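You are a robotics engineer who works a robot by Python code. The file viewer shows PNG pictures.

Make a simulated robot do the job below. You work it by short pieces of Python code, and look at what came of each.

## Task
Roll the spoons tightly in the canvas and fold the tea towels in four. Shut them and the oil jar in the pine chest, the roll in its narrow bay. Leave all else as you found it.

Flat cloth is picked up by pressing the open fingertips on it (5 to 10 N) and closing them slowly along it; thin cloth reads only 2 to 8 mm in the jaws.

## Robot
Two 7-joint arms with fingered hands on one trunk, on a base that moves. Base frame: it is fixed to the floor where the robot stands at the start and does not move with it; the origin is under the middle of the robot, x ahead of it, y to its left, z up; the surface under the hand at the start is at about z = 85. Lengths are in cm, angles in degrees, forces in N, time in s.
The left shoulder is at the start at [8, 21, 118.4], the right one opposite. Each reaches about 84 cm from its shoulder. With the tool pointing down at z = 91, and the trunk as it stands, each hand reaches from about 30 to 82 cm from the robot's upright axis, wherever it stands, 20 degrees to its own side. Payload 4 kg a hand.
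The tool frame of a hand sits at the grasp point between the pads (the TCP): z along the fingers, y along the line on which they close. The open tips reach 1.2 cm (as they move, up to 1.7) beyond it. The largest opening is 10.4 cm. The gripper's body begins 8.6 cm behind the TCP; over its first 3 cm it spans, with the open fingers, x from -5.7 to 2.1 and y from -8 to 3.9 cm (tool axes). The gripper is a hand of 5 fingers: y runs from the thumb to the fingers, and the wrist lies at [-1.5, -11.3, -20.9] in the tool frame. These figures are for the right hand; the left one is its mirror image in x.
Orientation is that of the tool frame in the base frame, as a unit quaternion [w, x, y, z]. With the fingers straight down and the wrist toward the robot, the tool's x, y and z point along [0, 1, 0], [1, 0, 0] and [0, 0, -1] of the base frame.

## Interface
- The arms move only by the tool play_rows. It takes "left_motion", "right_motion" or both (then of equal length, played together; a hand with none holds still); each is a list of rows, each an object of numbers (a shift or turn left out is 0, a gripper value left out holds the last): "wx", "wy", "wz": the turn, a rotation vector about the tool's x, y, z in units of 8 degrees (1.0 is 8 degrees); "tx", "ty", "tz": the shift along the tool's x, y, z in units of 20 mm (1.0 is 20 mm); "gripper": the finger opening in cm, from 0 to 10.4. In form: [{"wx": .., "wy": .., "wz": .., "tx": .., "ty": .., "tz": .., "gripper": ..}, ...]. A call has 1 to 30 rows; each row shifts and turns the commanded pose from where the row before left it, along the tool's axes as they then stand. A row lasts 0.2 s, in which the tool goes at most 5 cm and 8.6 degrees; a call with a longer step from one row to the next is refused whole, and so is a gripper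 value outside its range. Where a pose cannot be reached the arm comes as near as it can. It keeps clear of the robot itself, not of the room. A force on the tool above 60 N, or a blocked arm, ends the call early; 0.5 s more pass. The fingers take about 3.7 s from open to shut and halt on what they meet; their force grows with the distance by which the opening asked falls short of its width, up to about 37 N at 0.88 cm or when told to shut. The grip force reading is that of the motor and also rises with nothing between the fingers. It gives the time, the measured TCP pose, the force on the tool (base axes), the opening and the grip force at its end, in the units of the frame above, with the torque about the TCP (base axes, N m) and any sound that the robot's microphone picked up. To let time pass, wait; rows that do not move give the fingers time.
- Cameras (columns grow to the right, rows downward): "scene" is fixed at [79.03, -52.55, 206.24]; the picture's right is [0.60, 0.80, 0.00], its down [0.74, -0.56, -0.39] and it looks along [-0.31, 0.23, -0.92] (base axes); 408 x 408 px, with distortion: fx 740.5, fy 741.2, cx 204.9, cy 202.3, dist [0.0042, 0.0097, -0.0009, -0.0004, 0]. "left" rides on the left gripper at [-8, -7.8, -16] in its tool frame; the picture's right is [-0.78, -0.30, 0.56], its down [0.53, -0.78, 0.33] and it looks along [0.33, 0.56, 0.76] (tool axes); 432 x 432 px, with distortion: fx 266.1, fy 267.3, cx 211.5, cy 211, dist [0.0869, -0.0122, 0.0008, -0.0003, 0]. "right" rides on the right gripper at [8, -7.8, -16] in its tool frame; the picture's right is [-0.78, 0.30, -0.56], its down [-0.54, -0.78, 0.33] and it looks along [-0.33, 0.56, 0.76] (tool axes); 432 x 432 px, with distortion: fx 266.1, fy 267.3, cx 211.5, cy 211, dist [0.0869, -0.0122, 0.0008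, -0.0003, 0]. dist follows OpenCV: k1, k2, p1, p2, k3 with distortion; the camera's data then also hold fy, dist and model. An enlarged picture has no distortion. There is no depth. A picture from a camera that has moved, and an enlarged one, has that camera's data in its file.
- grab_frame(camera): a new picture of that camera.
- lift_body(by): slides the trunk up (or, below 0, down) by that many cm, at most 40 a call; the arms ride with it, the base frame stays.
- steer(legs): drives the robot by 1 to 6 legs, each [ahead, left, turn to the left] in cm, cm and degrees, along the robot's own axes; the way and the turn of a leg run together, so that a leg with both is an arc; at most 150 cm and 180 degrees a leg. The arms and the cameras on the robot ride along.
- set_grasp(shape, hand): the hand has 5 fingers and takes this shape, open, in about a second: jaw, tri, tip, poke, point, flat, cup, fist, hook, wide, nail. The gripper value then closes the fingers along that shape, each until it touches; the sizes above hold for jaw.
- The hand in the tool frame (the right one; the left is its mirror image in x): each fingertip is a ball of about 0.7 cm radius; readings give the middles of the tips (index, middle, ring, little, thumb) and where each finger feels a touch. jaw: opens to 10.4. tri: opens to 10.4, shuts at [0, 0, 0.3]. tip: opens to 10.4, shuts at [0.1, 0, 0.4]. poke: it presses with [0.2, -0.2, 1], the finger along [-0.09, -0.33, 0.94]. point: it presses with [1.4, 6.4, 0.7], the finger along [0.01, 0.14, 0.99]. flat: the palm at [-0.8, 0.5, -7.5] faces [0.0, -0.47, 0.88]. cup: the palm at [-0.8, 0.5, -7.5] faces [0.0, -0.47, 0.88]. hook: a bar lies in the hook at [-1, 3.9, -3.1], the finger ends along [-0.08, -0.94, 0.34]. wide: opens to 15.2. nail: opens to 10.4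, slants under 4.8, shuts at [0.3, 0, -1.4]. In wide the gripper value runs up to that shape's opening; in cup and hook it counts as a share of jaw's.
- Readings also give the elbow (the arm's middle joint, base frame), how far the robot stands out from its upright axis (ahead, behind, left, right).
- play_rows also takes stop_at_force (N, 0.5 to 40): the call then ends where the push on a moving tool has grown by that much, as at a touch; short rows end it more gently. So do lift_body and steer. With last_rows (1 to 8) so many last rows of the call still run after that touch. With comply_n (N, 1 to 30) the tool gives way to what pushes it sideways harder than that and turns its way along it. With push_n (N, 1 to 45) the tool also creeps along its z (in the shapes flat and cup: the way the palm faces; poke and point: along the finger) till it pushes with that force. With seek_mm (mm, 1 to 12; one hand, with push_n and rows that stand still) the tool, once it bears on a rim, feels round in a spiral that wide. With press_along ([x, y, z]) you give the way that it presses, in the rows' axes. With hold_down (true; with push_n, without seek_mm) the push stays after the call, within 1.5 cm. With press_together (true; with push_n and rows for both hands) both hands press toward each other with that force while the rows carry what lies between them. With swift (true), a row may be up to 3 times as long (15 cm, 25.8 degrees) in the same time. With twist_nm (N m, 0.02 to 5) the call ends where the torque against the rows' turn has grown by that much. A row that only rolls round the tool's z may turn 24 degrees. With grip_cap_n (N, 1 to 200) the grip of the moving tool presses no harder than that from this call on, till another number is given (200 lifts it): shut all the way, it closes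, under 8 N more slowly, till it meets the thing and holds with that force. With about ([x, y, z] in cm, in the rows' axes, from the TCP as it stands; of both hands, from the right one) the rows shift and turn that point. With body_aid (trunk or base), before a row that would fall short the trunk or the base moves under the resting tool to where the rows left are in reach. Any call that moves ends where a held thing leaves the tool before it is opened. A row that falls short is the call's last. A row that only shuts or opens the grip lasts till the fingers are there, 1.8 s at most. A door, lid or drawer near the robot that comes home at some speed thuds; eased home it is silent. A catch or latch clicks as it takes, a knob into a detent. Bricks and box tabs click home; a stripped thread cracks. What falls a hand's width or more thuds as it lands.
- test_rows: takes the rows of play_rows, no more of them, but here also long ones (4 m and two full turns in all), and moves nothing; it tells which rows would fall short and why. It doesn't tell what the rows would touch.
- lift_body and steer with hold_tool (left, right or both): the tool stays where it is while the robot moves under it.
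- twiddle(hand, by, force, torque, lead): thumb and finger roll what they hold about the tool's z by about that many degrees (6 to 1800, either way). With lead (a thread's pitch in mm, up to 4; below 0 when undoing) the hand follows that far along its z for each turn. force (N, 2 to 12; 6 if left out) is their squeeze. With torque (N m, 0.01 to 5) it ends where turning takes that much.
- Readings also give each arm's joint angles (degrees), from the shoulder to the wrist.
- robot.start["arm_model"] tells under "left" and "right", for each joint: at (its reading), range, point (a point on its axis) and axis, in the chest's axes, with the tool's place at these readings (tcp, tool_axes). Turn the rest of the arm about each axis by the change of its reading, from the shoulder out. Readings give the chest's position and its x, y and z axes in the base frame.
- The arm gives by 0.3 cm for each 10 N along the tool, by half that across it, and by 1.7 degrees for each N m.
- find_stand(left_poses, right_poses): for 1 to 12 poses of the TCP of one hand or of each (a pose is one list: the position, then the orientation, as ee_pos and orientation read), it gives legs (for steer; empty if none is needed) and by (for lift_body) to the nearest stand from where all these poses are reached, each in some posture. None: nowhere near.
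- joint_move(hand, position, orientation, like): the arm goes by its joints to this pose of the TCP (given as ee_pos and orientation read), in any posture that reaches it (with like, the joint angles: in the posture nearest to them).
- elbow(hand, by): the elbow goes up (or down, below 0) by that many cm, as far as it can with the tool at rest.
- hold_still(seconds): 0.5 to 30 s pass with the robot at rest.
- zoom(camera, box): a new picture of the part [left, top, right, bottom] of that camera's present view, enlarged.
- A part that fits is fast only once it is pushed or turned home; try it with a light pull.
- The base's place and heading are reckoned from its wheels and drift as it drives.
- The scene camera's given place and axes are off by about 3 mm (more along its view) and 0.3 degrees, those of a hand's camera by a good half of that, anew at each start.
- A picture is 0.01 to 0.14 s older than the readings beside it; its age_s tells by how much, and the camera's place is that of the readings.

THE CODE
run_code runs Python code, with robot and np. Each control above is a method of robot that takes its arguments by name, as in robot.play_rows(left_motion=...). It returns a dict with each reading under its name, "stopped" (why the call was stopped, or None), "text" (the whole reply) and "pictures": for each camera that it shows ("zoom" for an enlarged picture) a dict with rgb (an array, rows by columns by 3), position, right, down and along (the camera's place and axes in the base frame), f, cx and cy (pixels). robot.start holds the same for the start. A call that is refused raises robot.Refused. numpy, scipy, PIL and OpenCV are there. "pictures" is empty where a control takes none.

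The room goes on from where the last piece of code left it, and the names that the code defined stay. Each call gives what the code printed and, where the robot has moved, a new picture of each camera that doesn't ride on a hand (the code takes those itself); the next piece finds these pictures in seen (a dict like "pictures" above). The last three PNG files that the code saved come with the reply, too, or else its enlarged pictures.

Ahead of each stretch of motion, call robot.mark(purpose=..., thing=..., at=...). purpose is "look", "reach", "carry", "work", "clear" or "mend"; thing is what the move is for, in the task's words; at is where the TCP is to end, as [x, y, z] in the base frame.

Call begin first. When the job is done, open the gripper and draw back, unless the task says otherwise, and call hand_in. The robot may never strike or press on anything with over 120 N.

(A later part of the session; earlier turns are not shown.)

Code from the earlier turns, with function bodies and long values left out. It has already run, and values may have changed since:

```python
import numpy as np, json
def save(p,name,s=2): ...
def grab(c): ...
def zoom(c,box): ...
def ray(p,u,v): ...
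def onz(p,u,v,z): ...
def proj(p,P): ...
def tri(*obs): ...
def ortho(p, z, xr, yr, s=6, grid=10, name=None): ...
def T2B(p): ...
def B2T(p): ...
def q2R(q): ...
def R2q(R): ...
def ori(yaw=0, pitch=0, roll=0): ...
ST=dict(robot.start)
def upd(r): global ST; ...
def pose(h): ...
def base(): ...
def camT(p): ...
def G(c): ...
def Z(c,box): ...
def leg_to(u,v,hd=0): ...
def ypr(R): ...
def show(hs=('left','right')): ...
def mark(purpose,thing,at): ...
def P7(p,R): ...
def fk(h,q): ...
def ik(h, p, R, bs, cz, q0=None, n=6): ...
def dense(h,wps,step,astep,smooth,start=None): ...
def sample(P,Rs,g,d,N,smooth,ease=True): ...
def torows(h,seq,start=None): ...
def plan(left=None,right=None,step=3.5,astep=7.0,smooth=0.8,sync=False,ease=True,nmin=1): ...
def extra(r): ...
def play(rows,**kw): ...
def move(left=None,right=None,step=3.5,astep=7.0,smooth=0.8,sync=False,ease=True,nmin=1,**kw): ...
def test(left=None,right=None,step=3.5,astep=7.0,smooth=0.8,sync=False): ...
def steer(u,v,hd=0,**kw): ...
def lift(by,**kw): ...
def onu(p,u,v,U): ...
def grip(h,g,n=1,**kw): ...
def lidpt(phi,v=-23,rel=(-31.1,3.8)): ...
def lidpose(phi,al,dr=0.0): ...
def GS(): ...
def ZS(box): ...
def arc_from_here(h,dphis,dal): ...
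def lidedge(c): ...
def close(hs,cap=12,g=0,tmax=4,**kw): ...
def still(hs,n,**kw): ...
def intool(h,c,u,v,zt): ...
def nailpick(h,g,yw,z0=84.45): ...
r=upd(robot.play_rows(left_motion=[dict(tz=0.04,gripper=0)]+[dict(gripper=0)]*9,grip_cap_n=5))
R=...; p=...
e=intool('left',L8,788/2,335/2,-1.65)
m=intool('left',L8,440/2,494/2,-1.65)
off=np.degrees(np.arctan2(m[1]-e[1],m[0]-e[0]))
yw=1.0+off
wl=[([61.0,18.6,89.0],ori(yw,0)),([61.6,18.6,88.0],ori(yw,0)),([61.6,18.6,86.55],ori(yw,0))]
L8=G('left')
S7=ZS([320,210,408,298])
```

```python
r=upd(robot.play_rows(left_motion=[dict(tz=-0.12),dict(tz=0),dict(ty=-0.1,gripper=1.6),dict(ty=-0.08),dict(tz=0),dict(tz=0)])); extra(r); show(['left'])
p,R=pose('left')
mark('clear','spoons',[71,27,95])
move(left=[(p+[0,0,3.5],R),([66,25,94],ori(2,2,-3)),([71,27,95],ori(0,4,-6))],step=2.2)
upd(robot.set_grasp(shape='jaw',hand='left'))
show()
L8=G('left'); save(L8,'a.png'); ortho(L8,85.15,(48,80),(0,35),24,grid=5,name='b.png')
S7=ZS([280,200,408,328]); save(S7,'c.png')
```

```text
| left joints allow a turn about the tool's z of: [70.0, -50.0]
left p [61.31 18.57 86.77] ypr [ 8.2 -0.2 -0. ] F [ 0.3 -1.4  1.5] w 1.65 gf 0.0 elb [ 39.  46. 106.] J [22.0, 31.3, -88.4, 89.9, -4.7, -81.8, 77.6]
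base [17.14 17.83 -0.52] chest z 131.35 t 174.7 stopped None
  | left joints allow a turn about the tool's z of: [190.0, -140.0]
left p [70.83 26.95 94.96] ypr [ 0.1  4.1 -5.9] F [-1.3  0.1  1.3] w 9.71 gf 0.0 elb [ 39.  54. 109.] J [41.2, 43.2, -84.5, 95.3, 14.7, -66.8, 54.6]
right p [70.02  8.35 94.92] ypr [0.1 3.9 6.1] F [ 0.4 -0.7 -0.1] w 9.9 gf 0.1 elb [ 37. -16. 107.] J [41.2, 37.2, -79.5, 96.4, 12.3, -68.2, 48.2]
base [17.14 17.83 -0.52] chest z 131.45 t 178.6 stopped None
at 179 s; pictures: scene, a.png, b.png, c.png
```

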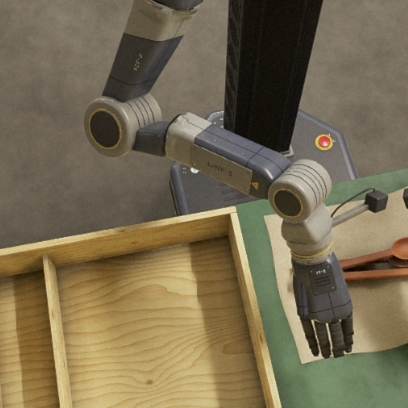

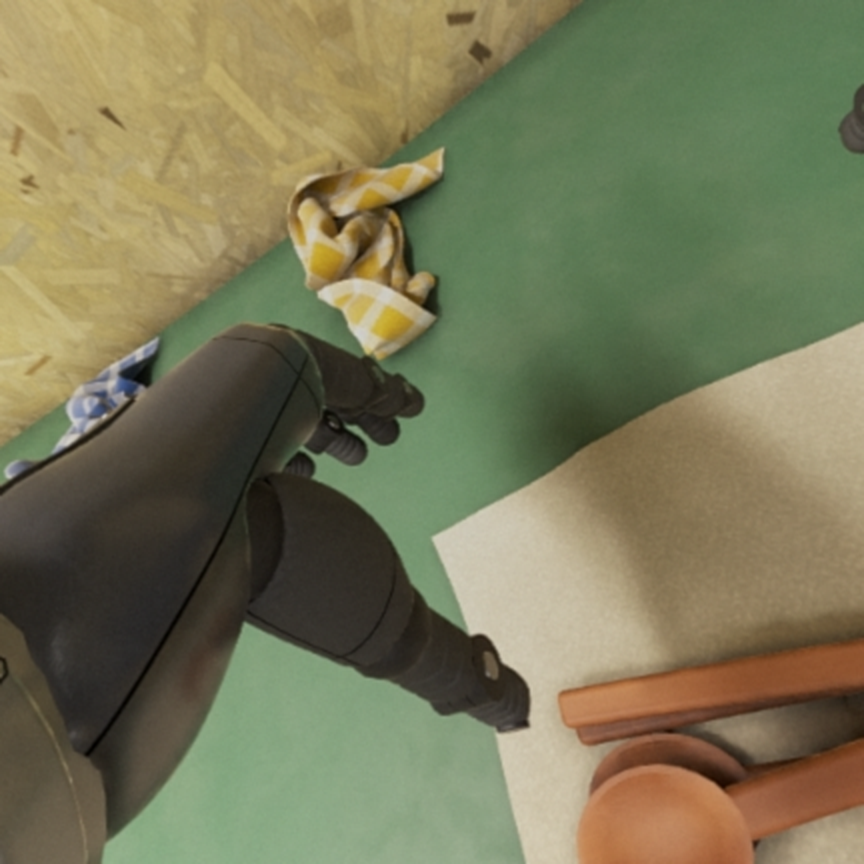

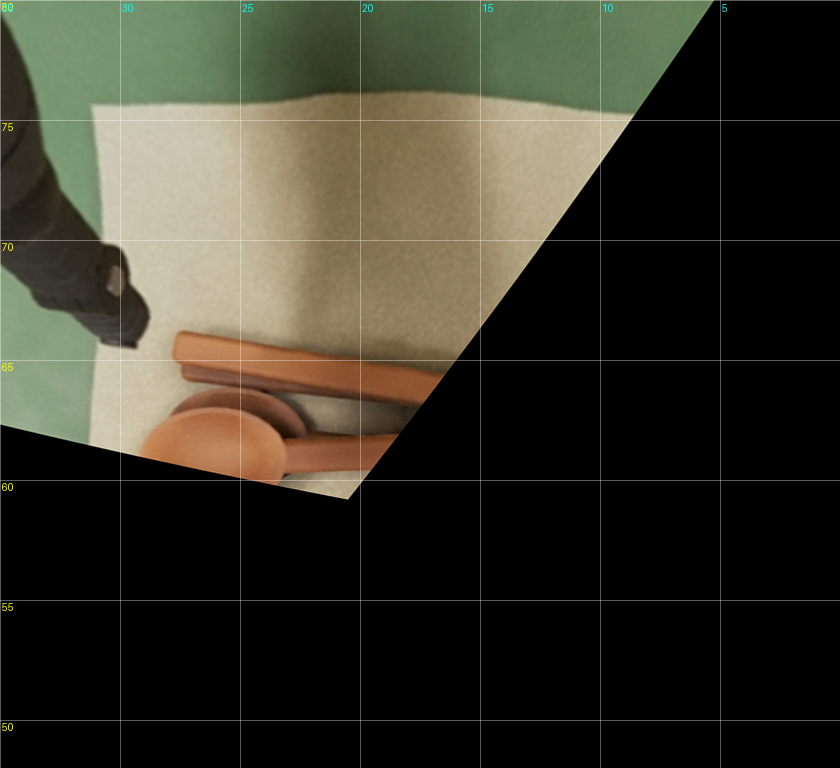

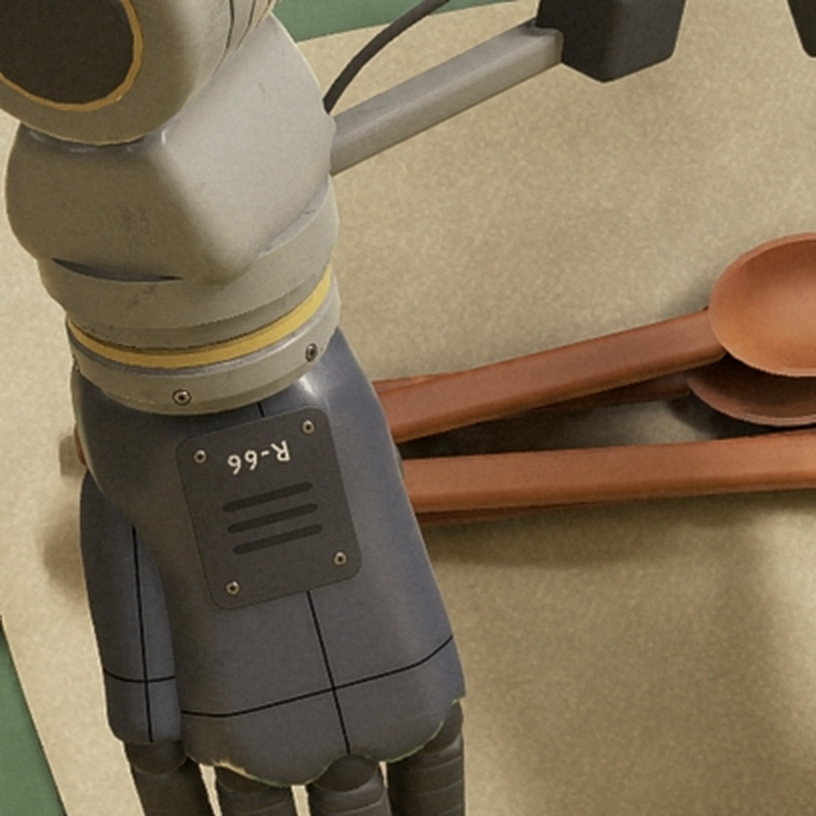

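```python
OL=ori(0,4,-6); OR=ori(0,4,6)
mark('reach','canvas',[73.05,26.5,86.3])
move(left=[([72.5,26.7,93],OL,2.6),([73.05,26.5,89],OL)],right=[([72,8.5,93],OR,2.6),([72.7,8.5,89],OR)],sync=True,nmin=11)
show()
move(left=[([73.05,26.5,86.4],OL)],right=[([72.7,8.5,86.4],OR)],step=0.9)
still(['left','right'],5,push_n=6); show(); print(ST['left_fingertips'],ST['right_fingertips'])
L8=G('left'); save(L8,'a.png'); R8=G('right'); save(R8,'b.png')
```

```text
| left joints allow a turn about the tool's z of: [40.0, -130.0] / right joints allow a turn about the tool's z of: [130.0, -140.0]
left p [73.07 26.49 89.05] ypr [ 0.1  4.2 -5.9] F [-1.3 -0.7  1.1] w 2.61 gf 0.1 elb [ 39.  52. 109.] J [37.4, 40.7, -85.1, 82.8, 11.5, -56.2, 55.9]
right p [72.77  8.5  88.94] ypr [0.1 4.2 6. ] F [ 0.9  0.3 -0.1] w 2.57 gf 0.1 elb [ 37. -15. 107.] J [37.1, 35.2, -78.6, 83.1, 9.4, -56.5, 48.5]
base [17.14 17.83 -0.52] chest z 131.43 t 182.0 stopped None
  | left joints allow a turn about the tool's z of: [40.0, -120.0] / right joints allow a turn about the tool's z of: [130.0, -40.0]
  | left joints allow a turn about the tool's z of: [40.0, -120.0] / right joints allow a turn about the tool's z of: [120.0, -40.0]
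left p [73.04 26.45 86.32] ypr [ 0.1  3.4 -6.3] F [-1.8 -0.4  5.9] w 2.75 gf 0.1 elb [ 39.  51. 108.] J [36.4, 38.9, -85.0, 78.0, 10.6, -52.0, 55.8]
right p [72.66  8.55 86.39] ypr [0.1 4.1 6.1] F [-2.3  0.1  6. ] w 2.62 gf 0.1 elb [ 37. -15. 106.] J [36.7, 34.1, -79.8, 79.0, 8.0, -52.2, 49.6]
base [17.14 17.83 -0.52] chest z 131.42 t 184.4 stopped None
[[-0.57, 1.99, 0.39], [1.08, 1.98, 0.43], [2.71, 2.09, 0.09], [4.29, 2.3, -1.2], [-0.06, -2.16, 0.33]] [[0.52, 1.94, 0.39], [-1.19, 2.01, 0.38], [-2.65, 2.1, -0.06], [-4.3, 2.21, -1.22], [0.01, -2.03, 0.3]]
at 184 s; pictures: scene, a.png, b.png
```

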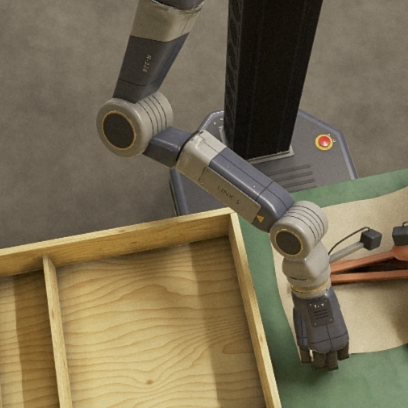

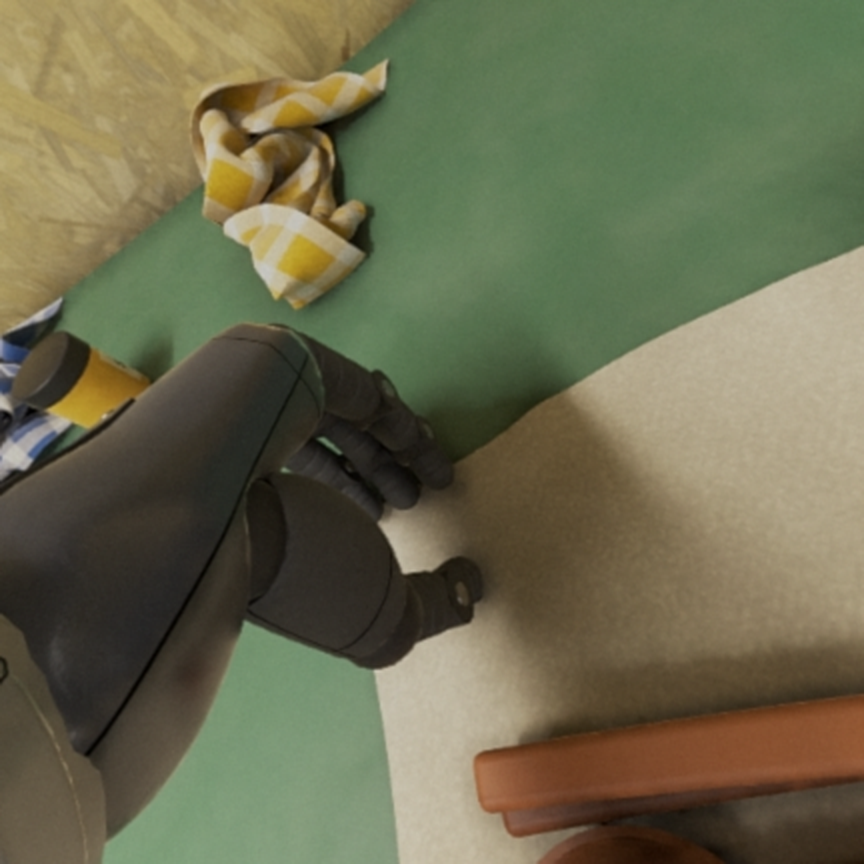

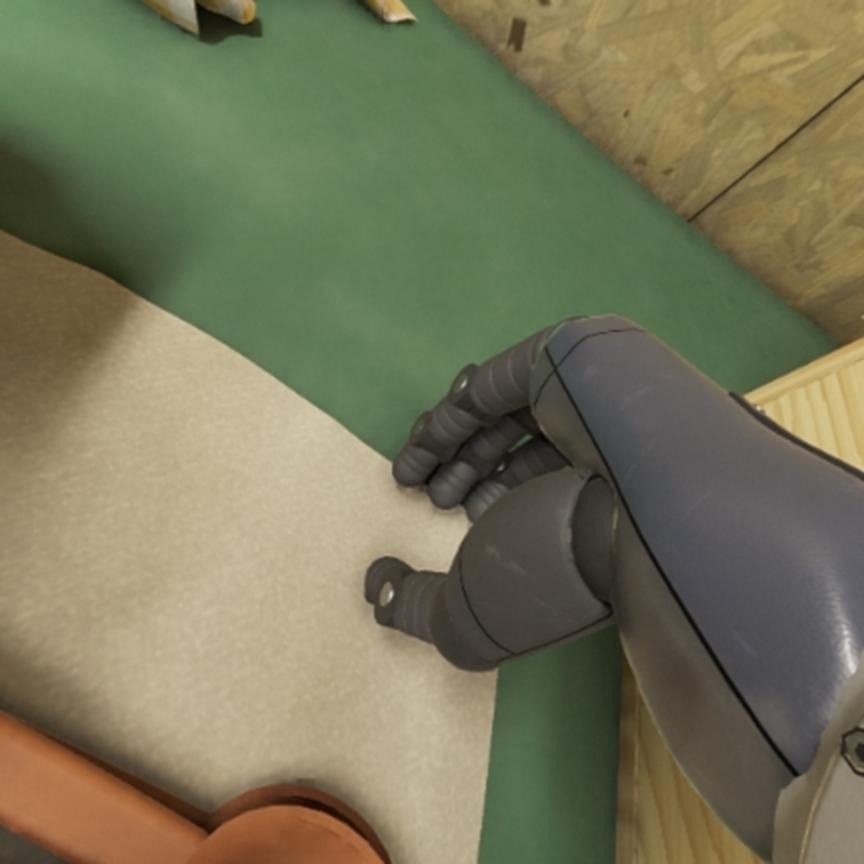

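```python
mark('work','canvas',[73.05,26.5,86.3])
close(['left','right'],20,push_n=6,tmax=7); show(); print(ST['left_fingertips'],ST['right_fingertips'])
L8=G('left'); save(L8,'a.png'); R8=G('right'); save(R8,'b.png')
```

```text
| left joints allow a turn about the tool's z of: [30.0, -120.0] / right joints allow a turn about the tool's z of: [120.0, -40.0]
left p [73.1  26.51 86.22] ypr [ 0.1  3.6 -6.2] F [-0.5 -0.4  5. ] w 0.0 gf 19.9 elb [ 39.  51. 108.] J [36.4, 38.7, -84.9, 77.9, 10.2, -51.8, 56.0]
right p [72.78  8.65 86.24] ypr [0.2 4.4 6. ] F [-1.6  0.3  6.6] w 0.0 gf 20.2 elb [ 37. -15. 106.] J [36.5, 33.8, -79.7, 78.6, 7.3, -51.7, 49.8]
base [17.14 17.83 -0.52] chest z 131.42 t 187.9 stopped None
[[-0.81, 0.3, 0.43], [1.09, -0.3, 0.32], [2.66, -0.01, 0.08], [4.3, 0.18, -1.22], [0.02, -0.12, 0.27]] [[0.83, 0.26, 0.45], [-1.12, -0.25, 0.24], [-2.67, 0.05, 0.0], [-4.39, 0.16, -1.14], [-0.06, -0.16, 0.27]]
at 188 s; pictures: scene, a.png, b.png
```

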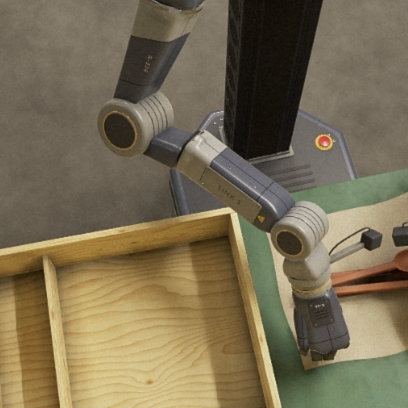

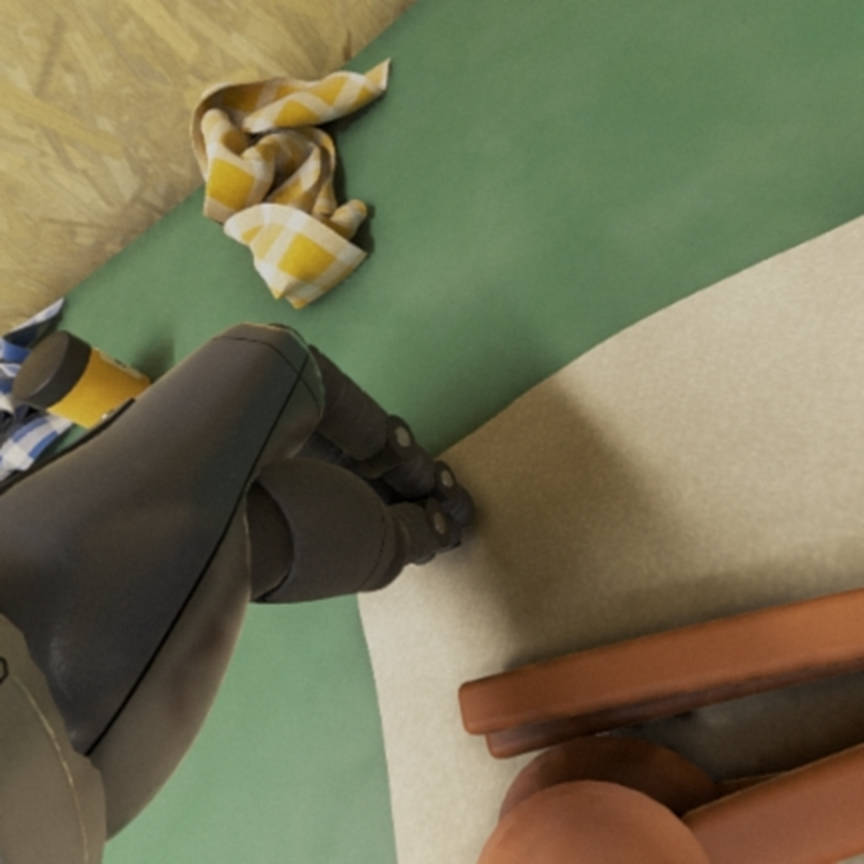

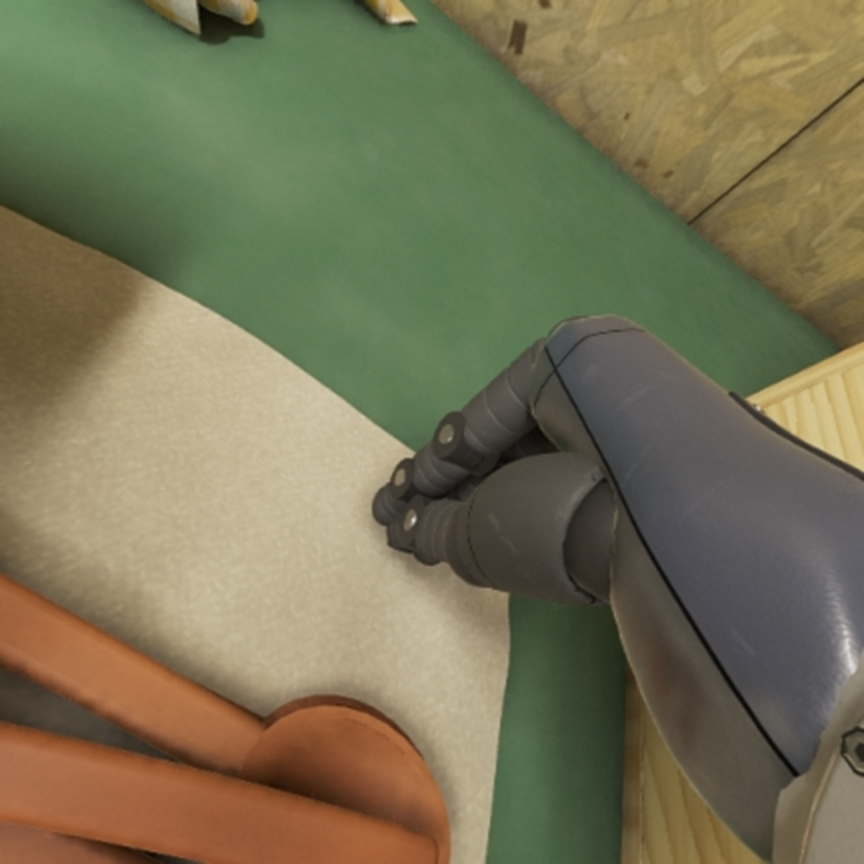

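```python
save(Z('left',[170,200,290,320]),'a.png'); save(Z('right',[150,200,270,320]),'b.png'); save(ZS([280,300,388,408]),'c.png')
```

```text
at 188 s; pictures: a.png, b.png, c.png
```

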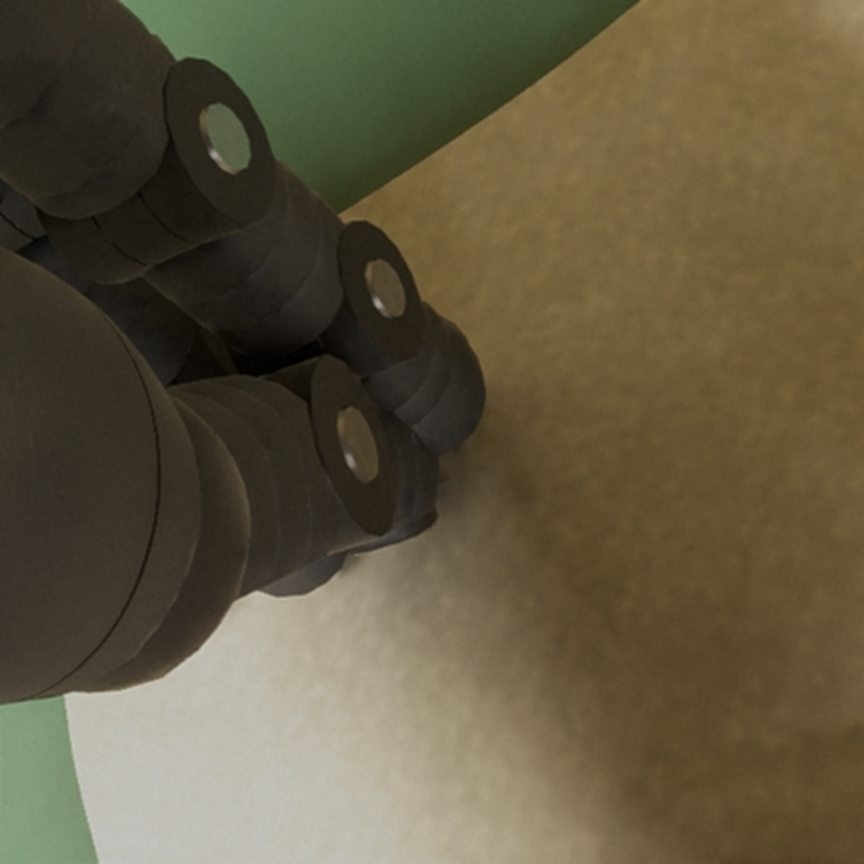

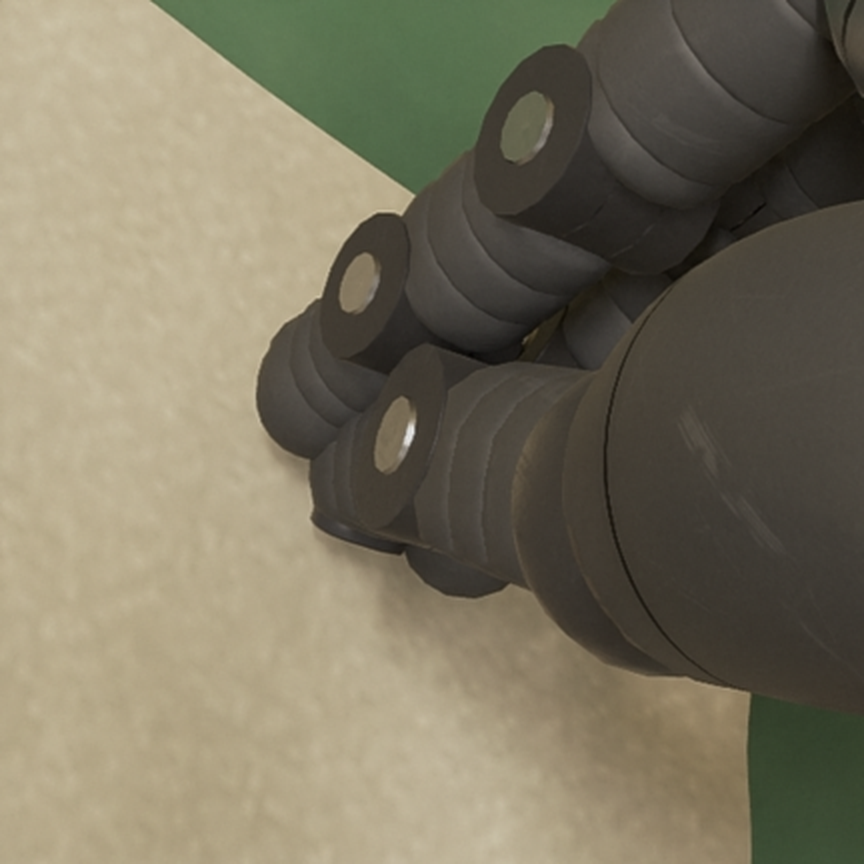

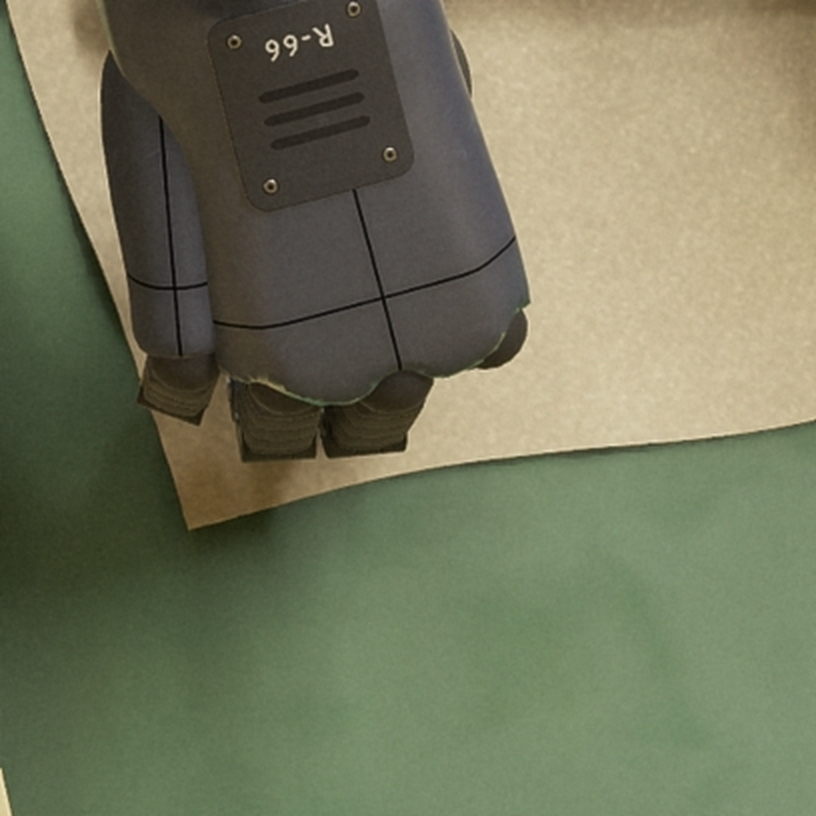

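```python
pl,Rl=pose('left');pr,Rr=pose('right')
move(left=[(pl+[-0.7,0,3],ori(0,8,-6))],right=[(pr+[-0.7,0,3],ori(0,8,6))],step=0.8)
show()
L8=G('left'); save(L8,'a.png'); R8=G('right'); save(R8,'b.png')
```

```text
| left joints allow a turn about the tool's z of: [40.0, -150.0] / right joints allow a turn about the tool's z of: [150.0, -40.0]
left p [72.33 26.44 88.93] ypr [-0.2  8.1 -6.1] F [ 0.  -0.5  0. ] w 0.0 gf 2.6 elb [ 37.  52. 107.] J [41.3, 36.1, -86.8, 85.7, 3.9, -53.8, 56.5]
right p [71.99  8.63 88.8 ] ypr [-0.2  7.4  6.1] F [ 1.8 -1.6 -0.2] w 0.0 gf 3.3 elb [ 35. -15. 106.] J [40.6, 31.2, -80.8, 85.8, 3.1, -54.3, 49.7]
base [17.14 17.83 -0.52] chest z 131.41 t 190.1 stopped None
at 191 s; pictures: scene, a.png, b.png
```

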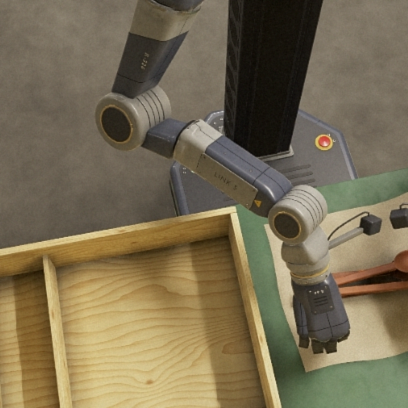

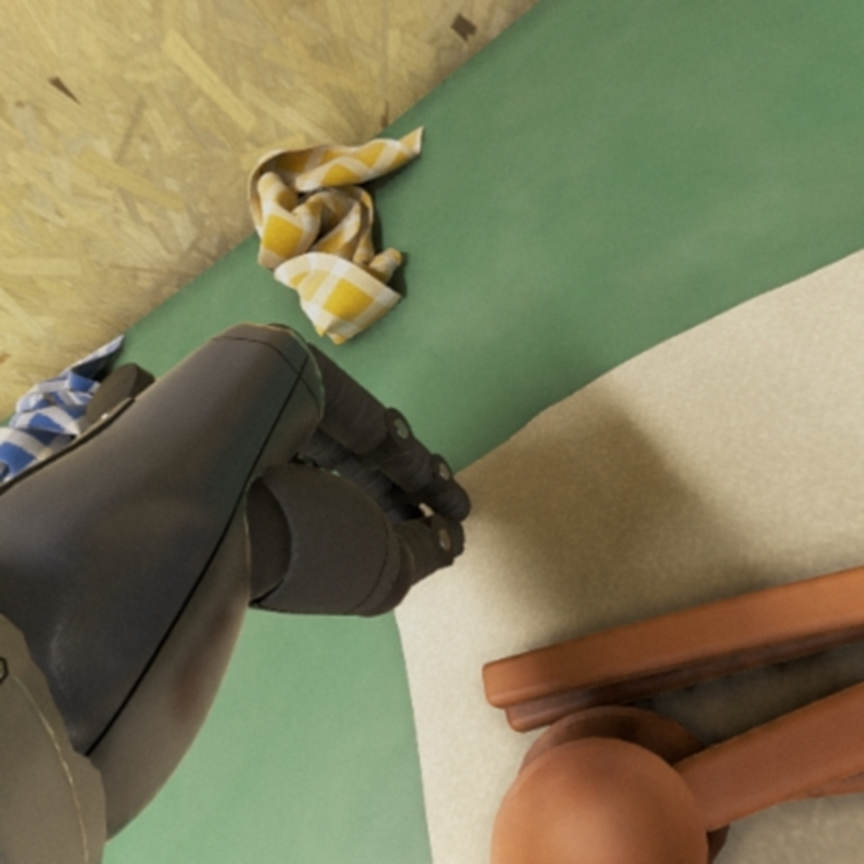

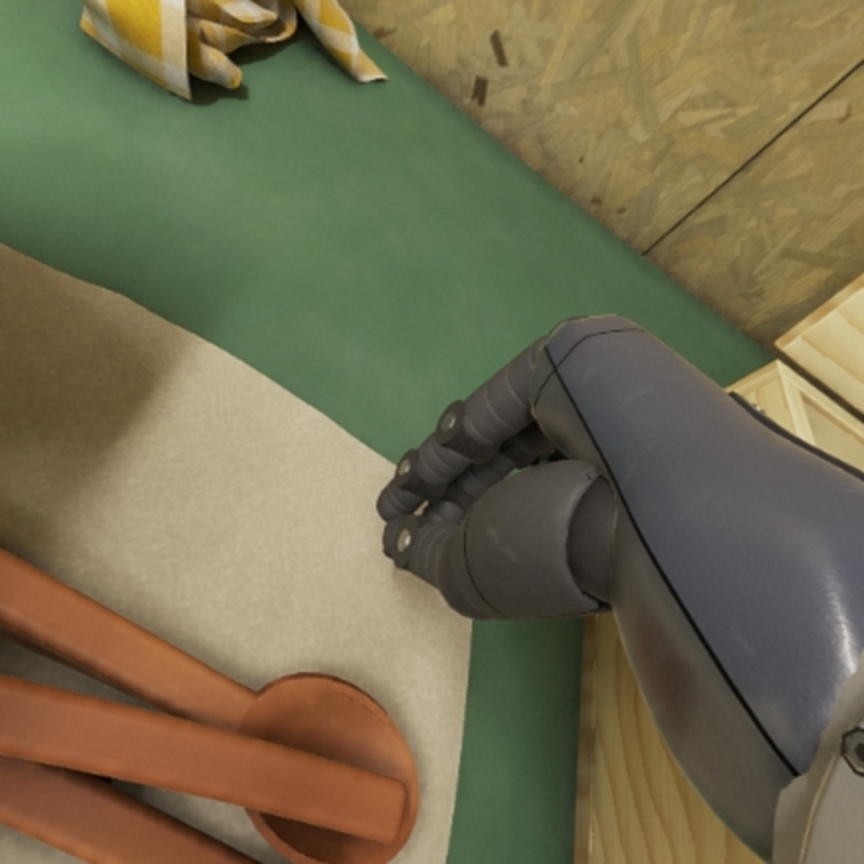

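```python
ortho(L8,85.1,(55,85),(0,35),24,grid=5,name='a.png'); ortho(R8,85.1,(55,85),(0,35),24,grid=5,name='b.png')
S7=ZS([250,200,408,400]); save(S7,'c.png')
```

```text
at 192 s; pictures: a.png, b.png, c.png
```

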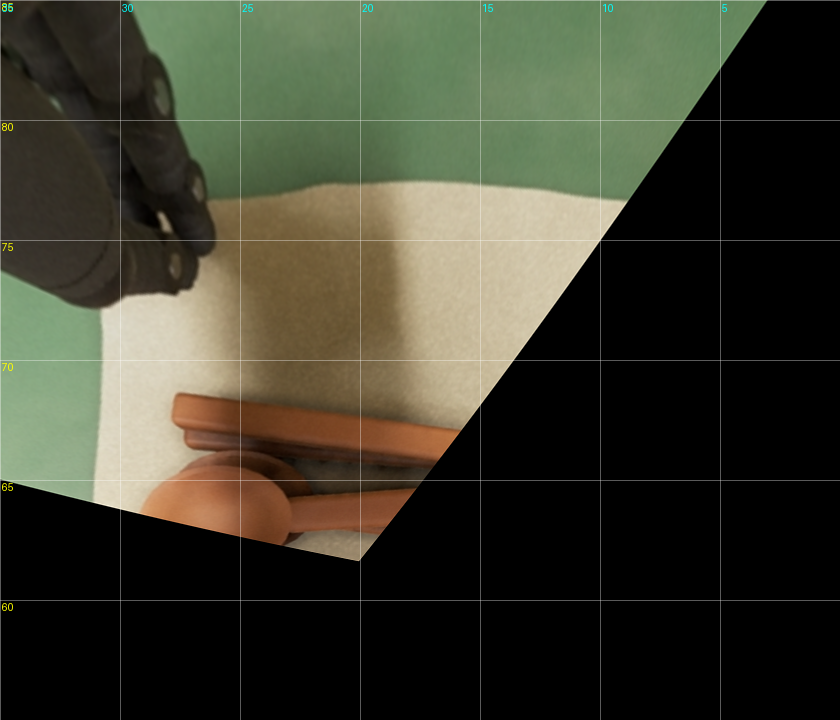

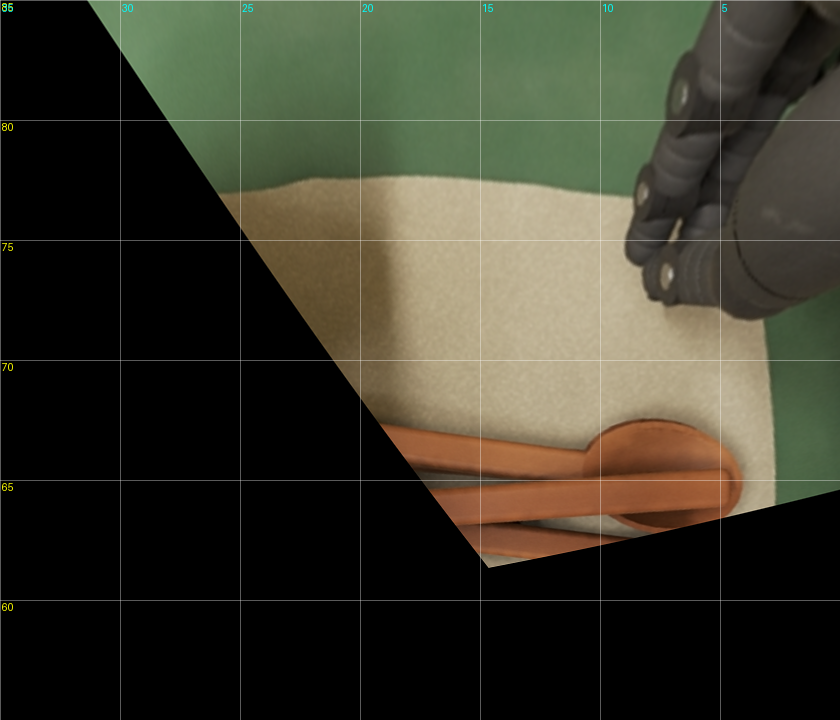

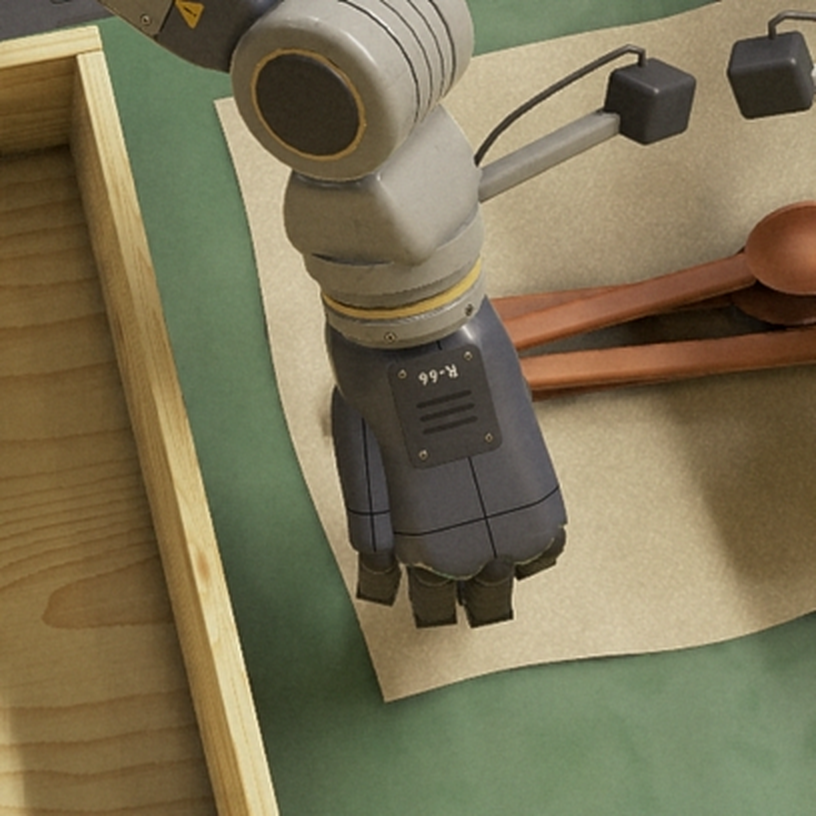

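```python
OL=ori(0,2,-6); OR=ori(0,2,6)
mark('mend','canvas',[72.6,25.8,86.3])
move(left=[([72.6,25.8,88.6],OL,5.0)],right=[([72.6,8.3,88.6],OR,5.0)],nmin=9)
move(left=[([72.6,25.8,86.4],OL)],right=[([72.6,8.3,86.4],OR)],step=0.9)
still(['left','right'],4,push_n=8); show()
def slowpinch(hs,g0,g1,dg=0.33,shift=0.0,push=8,cap=20,tail=0):
    hs=[hs] if isinstance(hs,str) else hs
    gs=list(np.arange(g0-dg,g1-1e-6,-dg))
    rows=[dict(gripper=round(float(g),2),ty=shift*dg/4) for g in gs]
    r=upd(robot.play_rows(**{h+'_motion':rows for h in hs},push_n=push,grip_cap_n=cap)); extra(r); return r
slowpinch(['left','right'],5.0,1.3,shift=-1)
show(); print(ST['left_fingertips'],ST['right_fingertips'])
L8=G('left'); save(L8,'a.png'); R8=G('right'); save(R8,'b.png')
```

```text
| left joints allow a turn about the tool's z of: [40.0, -120.0] / right joints allow a turn about the tool's z of: [130.0, -130.0]
  | left joints allow a turn about the tool's z of: [40.0, -120.0] / right joints allow a turn about the tool's z of: [120.0, -120.0]
  | left joints allow a turn about the tool's z of: [40.0, -120.0] / right joints allow a turn about the tool's z of: [120.0, -120.0]
left p [72.65 25.8  86.32] ypr [ 0.2  2.1 -6.3] F [-2.1  1.8  9. ] w 5.06 gf 0.1 elb [ 39.  51. 108.] J [34.6, 38.9, -83.7, 77.7, 11.7, -53.9, 55.7]
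right p [72.63  8.34 86.33] ypr [-0.1  1.6  6.2] F [ 0.1 -1.3 10.6] w 4.97 gf 0.1 elb [ 38. -15. 107.] J [35.4, 35.4, -78.5, 77.9, 11.6, -53.9, 48.2]
base [17.14 17.83 -0.52] chest z 131.43 t 196.7 stopped None
  | left joints allow a turn about the tool's z of: [40.0, -130.0] / right joints allow a turn about the tool's z of: [130.0, -130.0]
left p [70.94 25.76 86.07] ypr [ 0.2  2.5 -6.2] F [1.7 0.6 7.7] w 1.24 gf 3.7 elb [ 38.  51. 107.] J [38.2, 35.8, -85.9, 81.5, 8.0, -54.8, 56.0]
right p [70.92  8.34 86.07] ypr [0.  2.5 5.7] F [2.7 1.  9.6] w 1.43 gf 7.2 elb [ 36. -15. 106.] J [39.5, 31.7, -80.8, 81.8, 7.5, -54.5, 47.9]
base [17.14 17.83 -0.52] chest z 131.43 t 199.6 stopped None
[[-0.59, 1.24, 0.29], [1.08, 1.07, 0.21], [2.71, 0.96, -0.06], [4.23, 1.12, -1.1], [-0.12, -0.18, -0.03]] [[0.62, 1.28, 0.34], [-1.08, 1.21, 0.23], [-2.69, 1.09, -0.02], [-4.29, 1.32, -1.2], [0.2, 0.04, -0.21]]
at 200 s; pictures: scene, a.png, b.png
```

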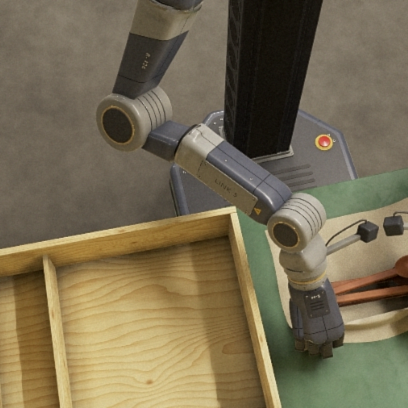

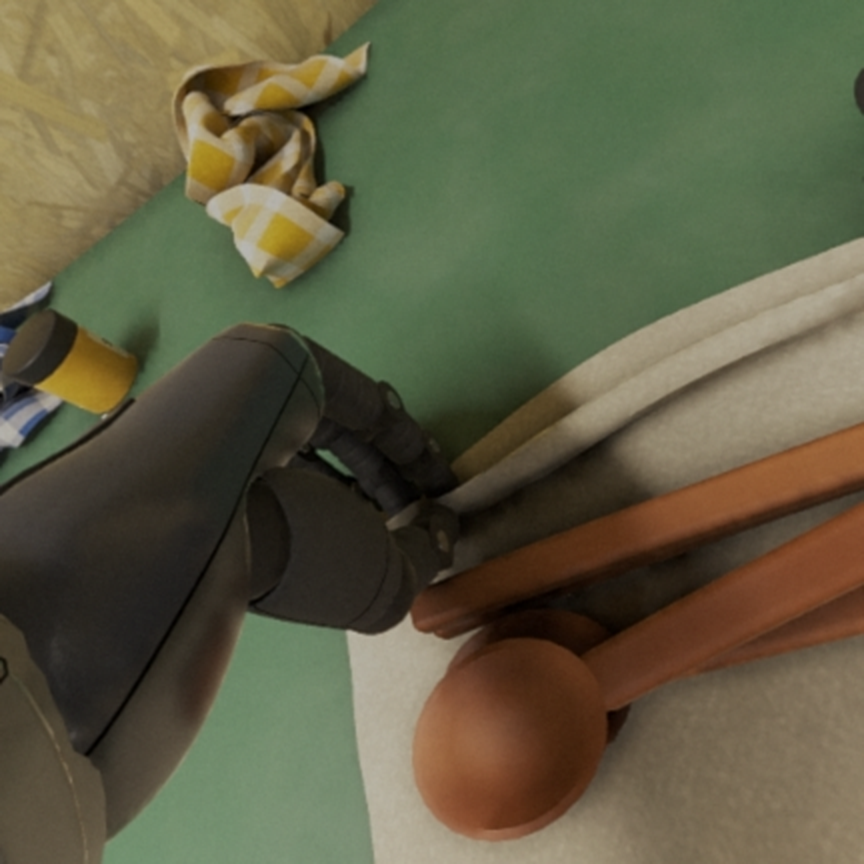

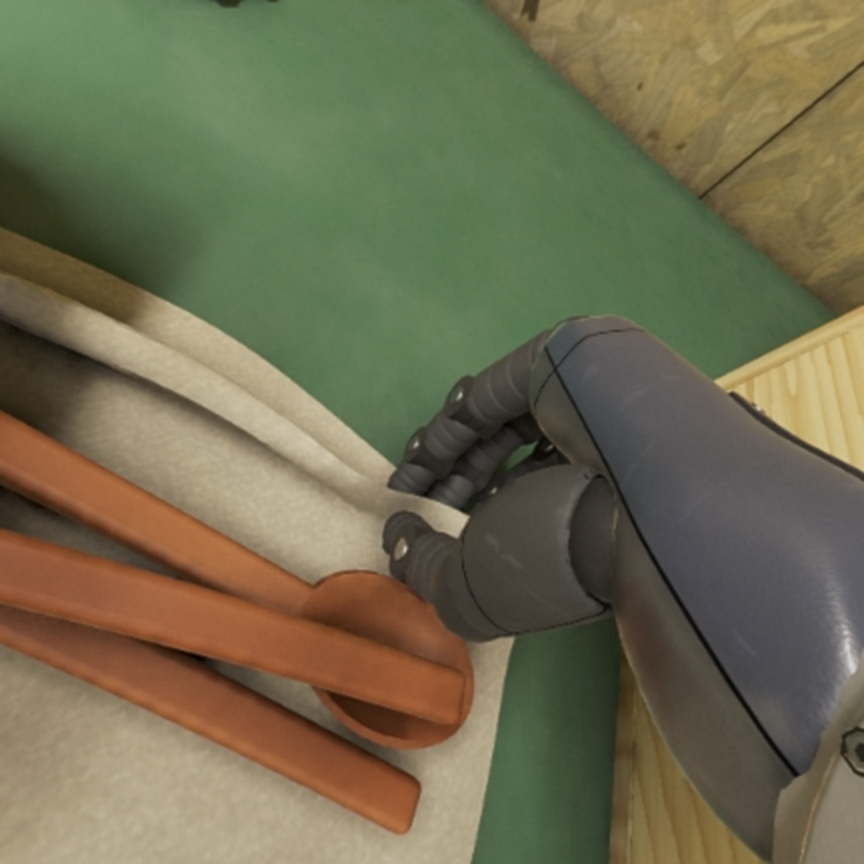

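```python
close(['left','right'],25,push_n=6,tmax=5); show(); print(ST['left_fingertips'],ST['right_fingertips'])
save(Z('left',[170,200,290,320]),'a.png'); save(Z('right',[150,200,270,320]),'b.png'); save(ZS([270,270,408,408]),'c.png')
```

```text
| left joints allow a turn about the tool's z of: [40.0, -130.0] / right joints allow a turn about the tool's z of: [130.0, -130.0]
left p [70.83 25.76 86.18] ypr [ 0.2  2.4 -6.2] F [1.5 0.9 6.6] w 0.58 gf 25.0 elb [ 38.  51. 107.] J [38.4, 35.7, -85.9, 81.9, 8.1, -55.1, 55.8]
right p [70.8   8.41 86.14] ypr [0.1 2.2 5.7] F [0.5 0.4 5.6] w 0.76 gf 25.0 elb [ 36. -15. 106.] J [39.4, 31.7, -80.7, 82.0, 7.7, -55.0, 47.8]
base [17.14 17.83 -0.52] chest z 131.43 t 201.8 stopped None
[[-0.75, 1.21, 0.49], [1.11, 1.0, 0.28], [2.72, 0.59, -0.01], [4.36, 0.85, -1.15], [-0.08, 0.14, -0.1]] [[0.46, 1.28, 0.43], [-1.08, 0.89, 0.25], [-2.8, 0.71, 0.02], [-4.22, 0.9, -1.2], [0.1, -0.2, -0.04]]
at 202 s; pictures: scene, a.png, b.png, c.png
```

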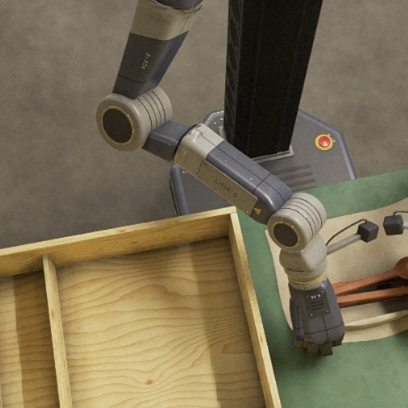

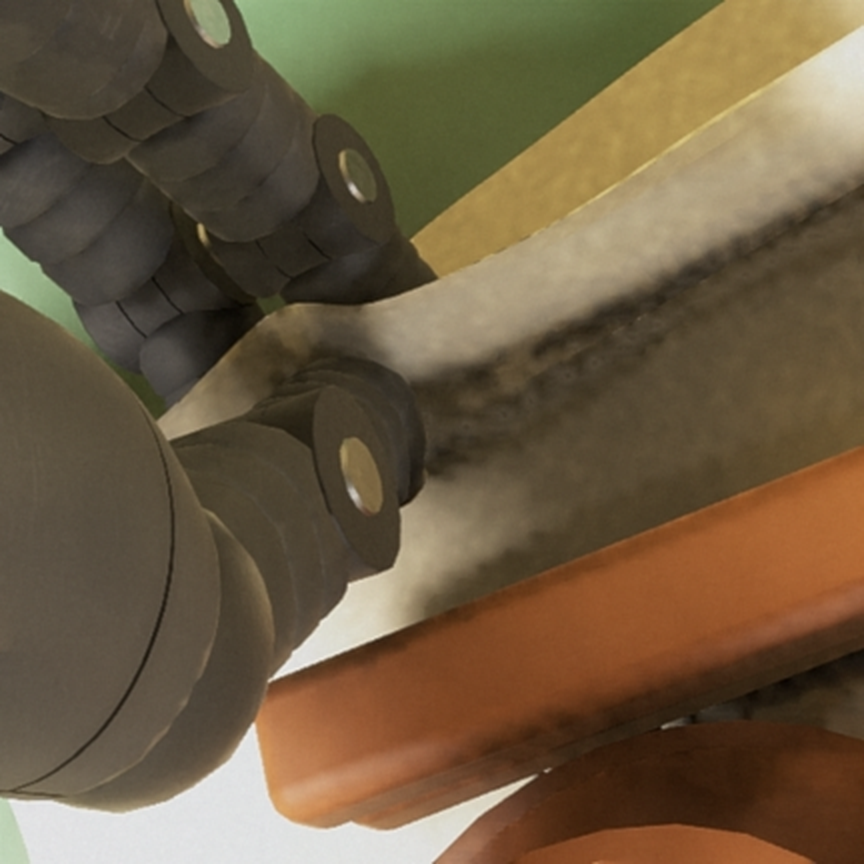

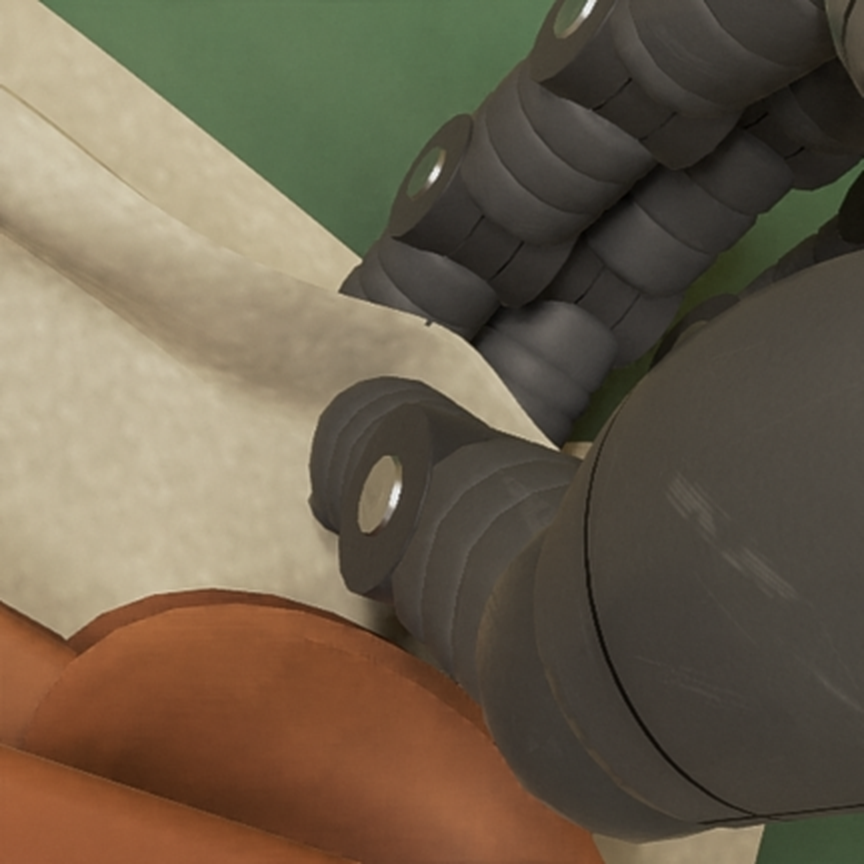

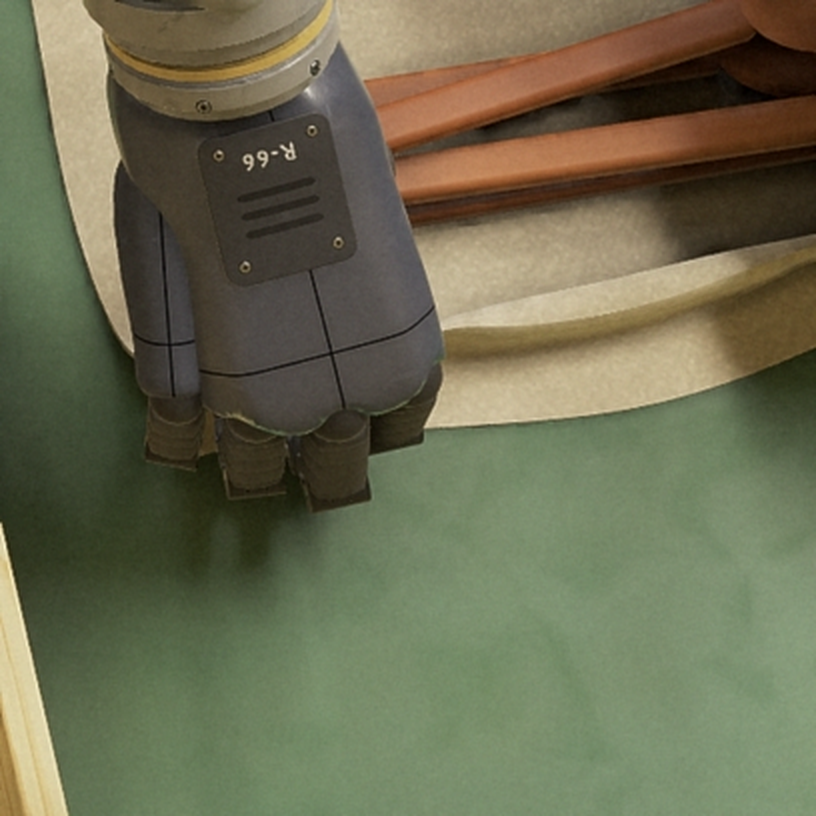

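```python
mark('work','canvas',[67,25.8,91])
wl=[([70.2,25.8,88.6],ori(0,10,-6)),([68.3,25.9,90.6],ori(0,20,-6)),([66.5,26,91.2],ori(0,28,-6))]
wr=[([70.2,8.4,88.6],ori(0,10,6)),([68.0,8.3,90.8],ori(0,20,6)),([66.0,8.2,91.5],ori(0,28,6))]
test(left=wl+[([62,26,90],ori(0,48,-6))],right=wr+[([62,8.2,90],ori(0,48,6))],sync=True,astep=4)
move(left=wl,right=wr,step=0.7,astep=3,sync=True)
show()
L8=G('left'); save(L8,'a.png'); R8=G('right'); save(R8,'b.png'); save(ZS([250,200,408,400]),'c.png')
```

```text
TEST every row is in reach
left fingertips at the last pose, as now bent (base frame): [[67.9, -2.2, 90.4], [68.5, -0.5, 90.1], [68.9, 1.2, 90.0], [69.0, 3.0, 90.9], [67.2, -1.1, 89.9]]
right fingertips at the last pose, as now bent (base frame): [[61.2, -17.5, 90.4], [60.4, -18.8, 90.2], [59.5, -20.3, 90.0], [58.3, -21.5, 90.9], [59.9, -17.3, 89.6]]
  | left joints allow a turn about the tool's z of: [330.0, -120.0] / right joints allow a turn about the tool's z of: [120.0, -330.0]
left p [66.47 25.89 90.97] ypr [-0.2 27.7 -6.1] F [-1.1 -3.7  1.1] w 0.5 gf 24.9 elb [ 26.  52. 104.] J [77.5, 23.6, -122.6, 98.8, -38.1, -44.1, 74.7]
right p [65.89  8.24 91.26] ypr [-0.1 27.6  6.3] F [0.5 1.5 0.8] w 0.43 gf 25.2 elb [ 24. -15. 104.] J [88.8, 21.6, -128.2, 100.6, -36.6, -39.9, 68.4]
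base [17.14 17.83 -0.52] chest z 131.41 t 204.9 stopped None
at 205 s; pictures: scene, a.png, b.png, c.png
```

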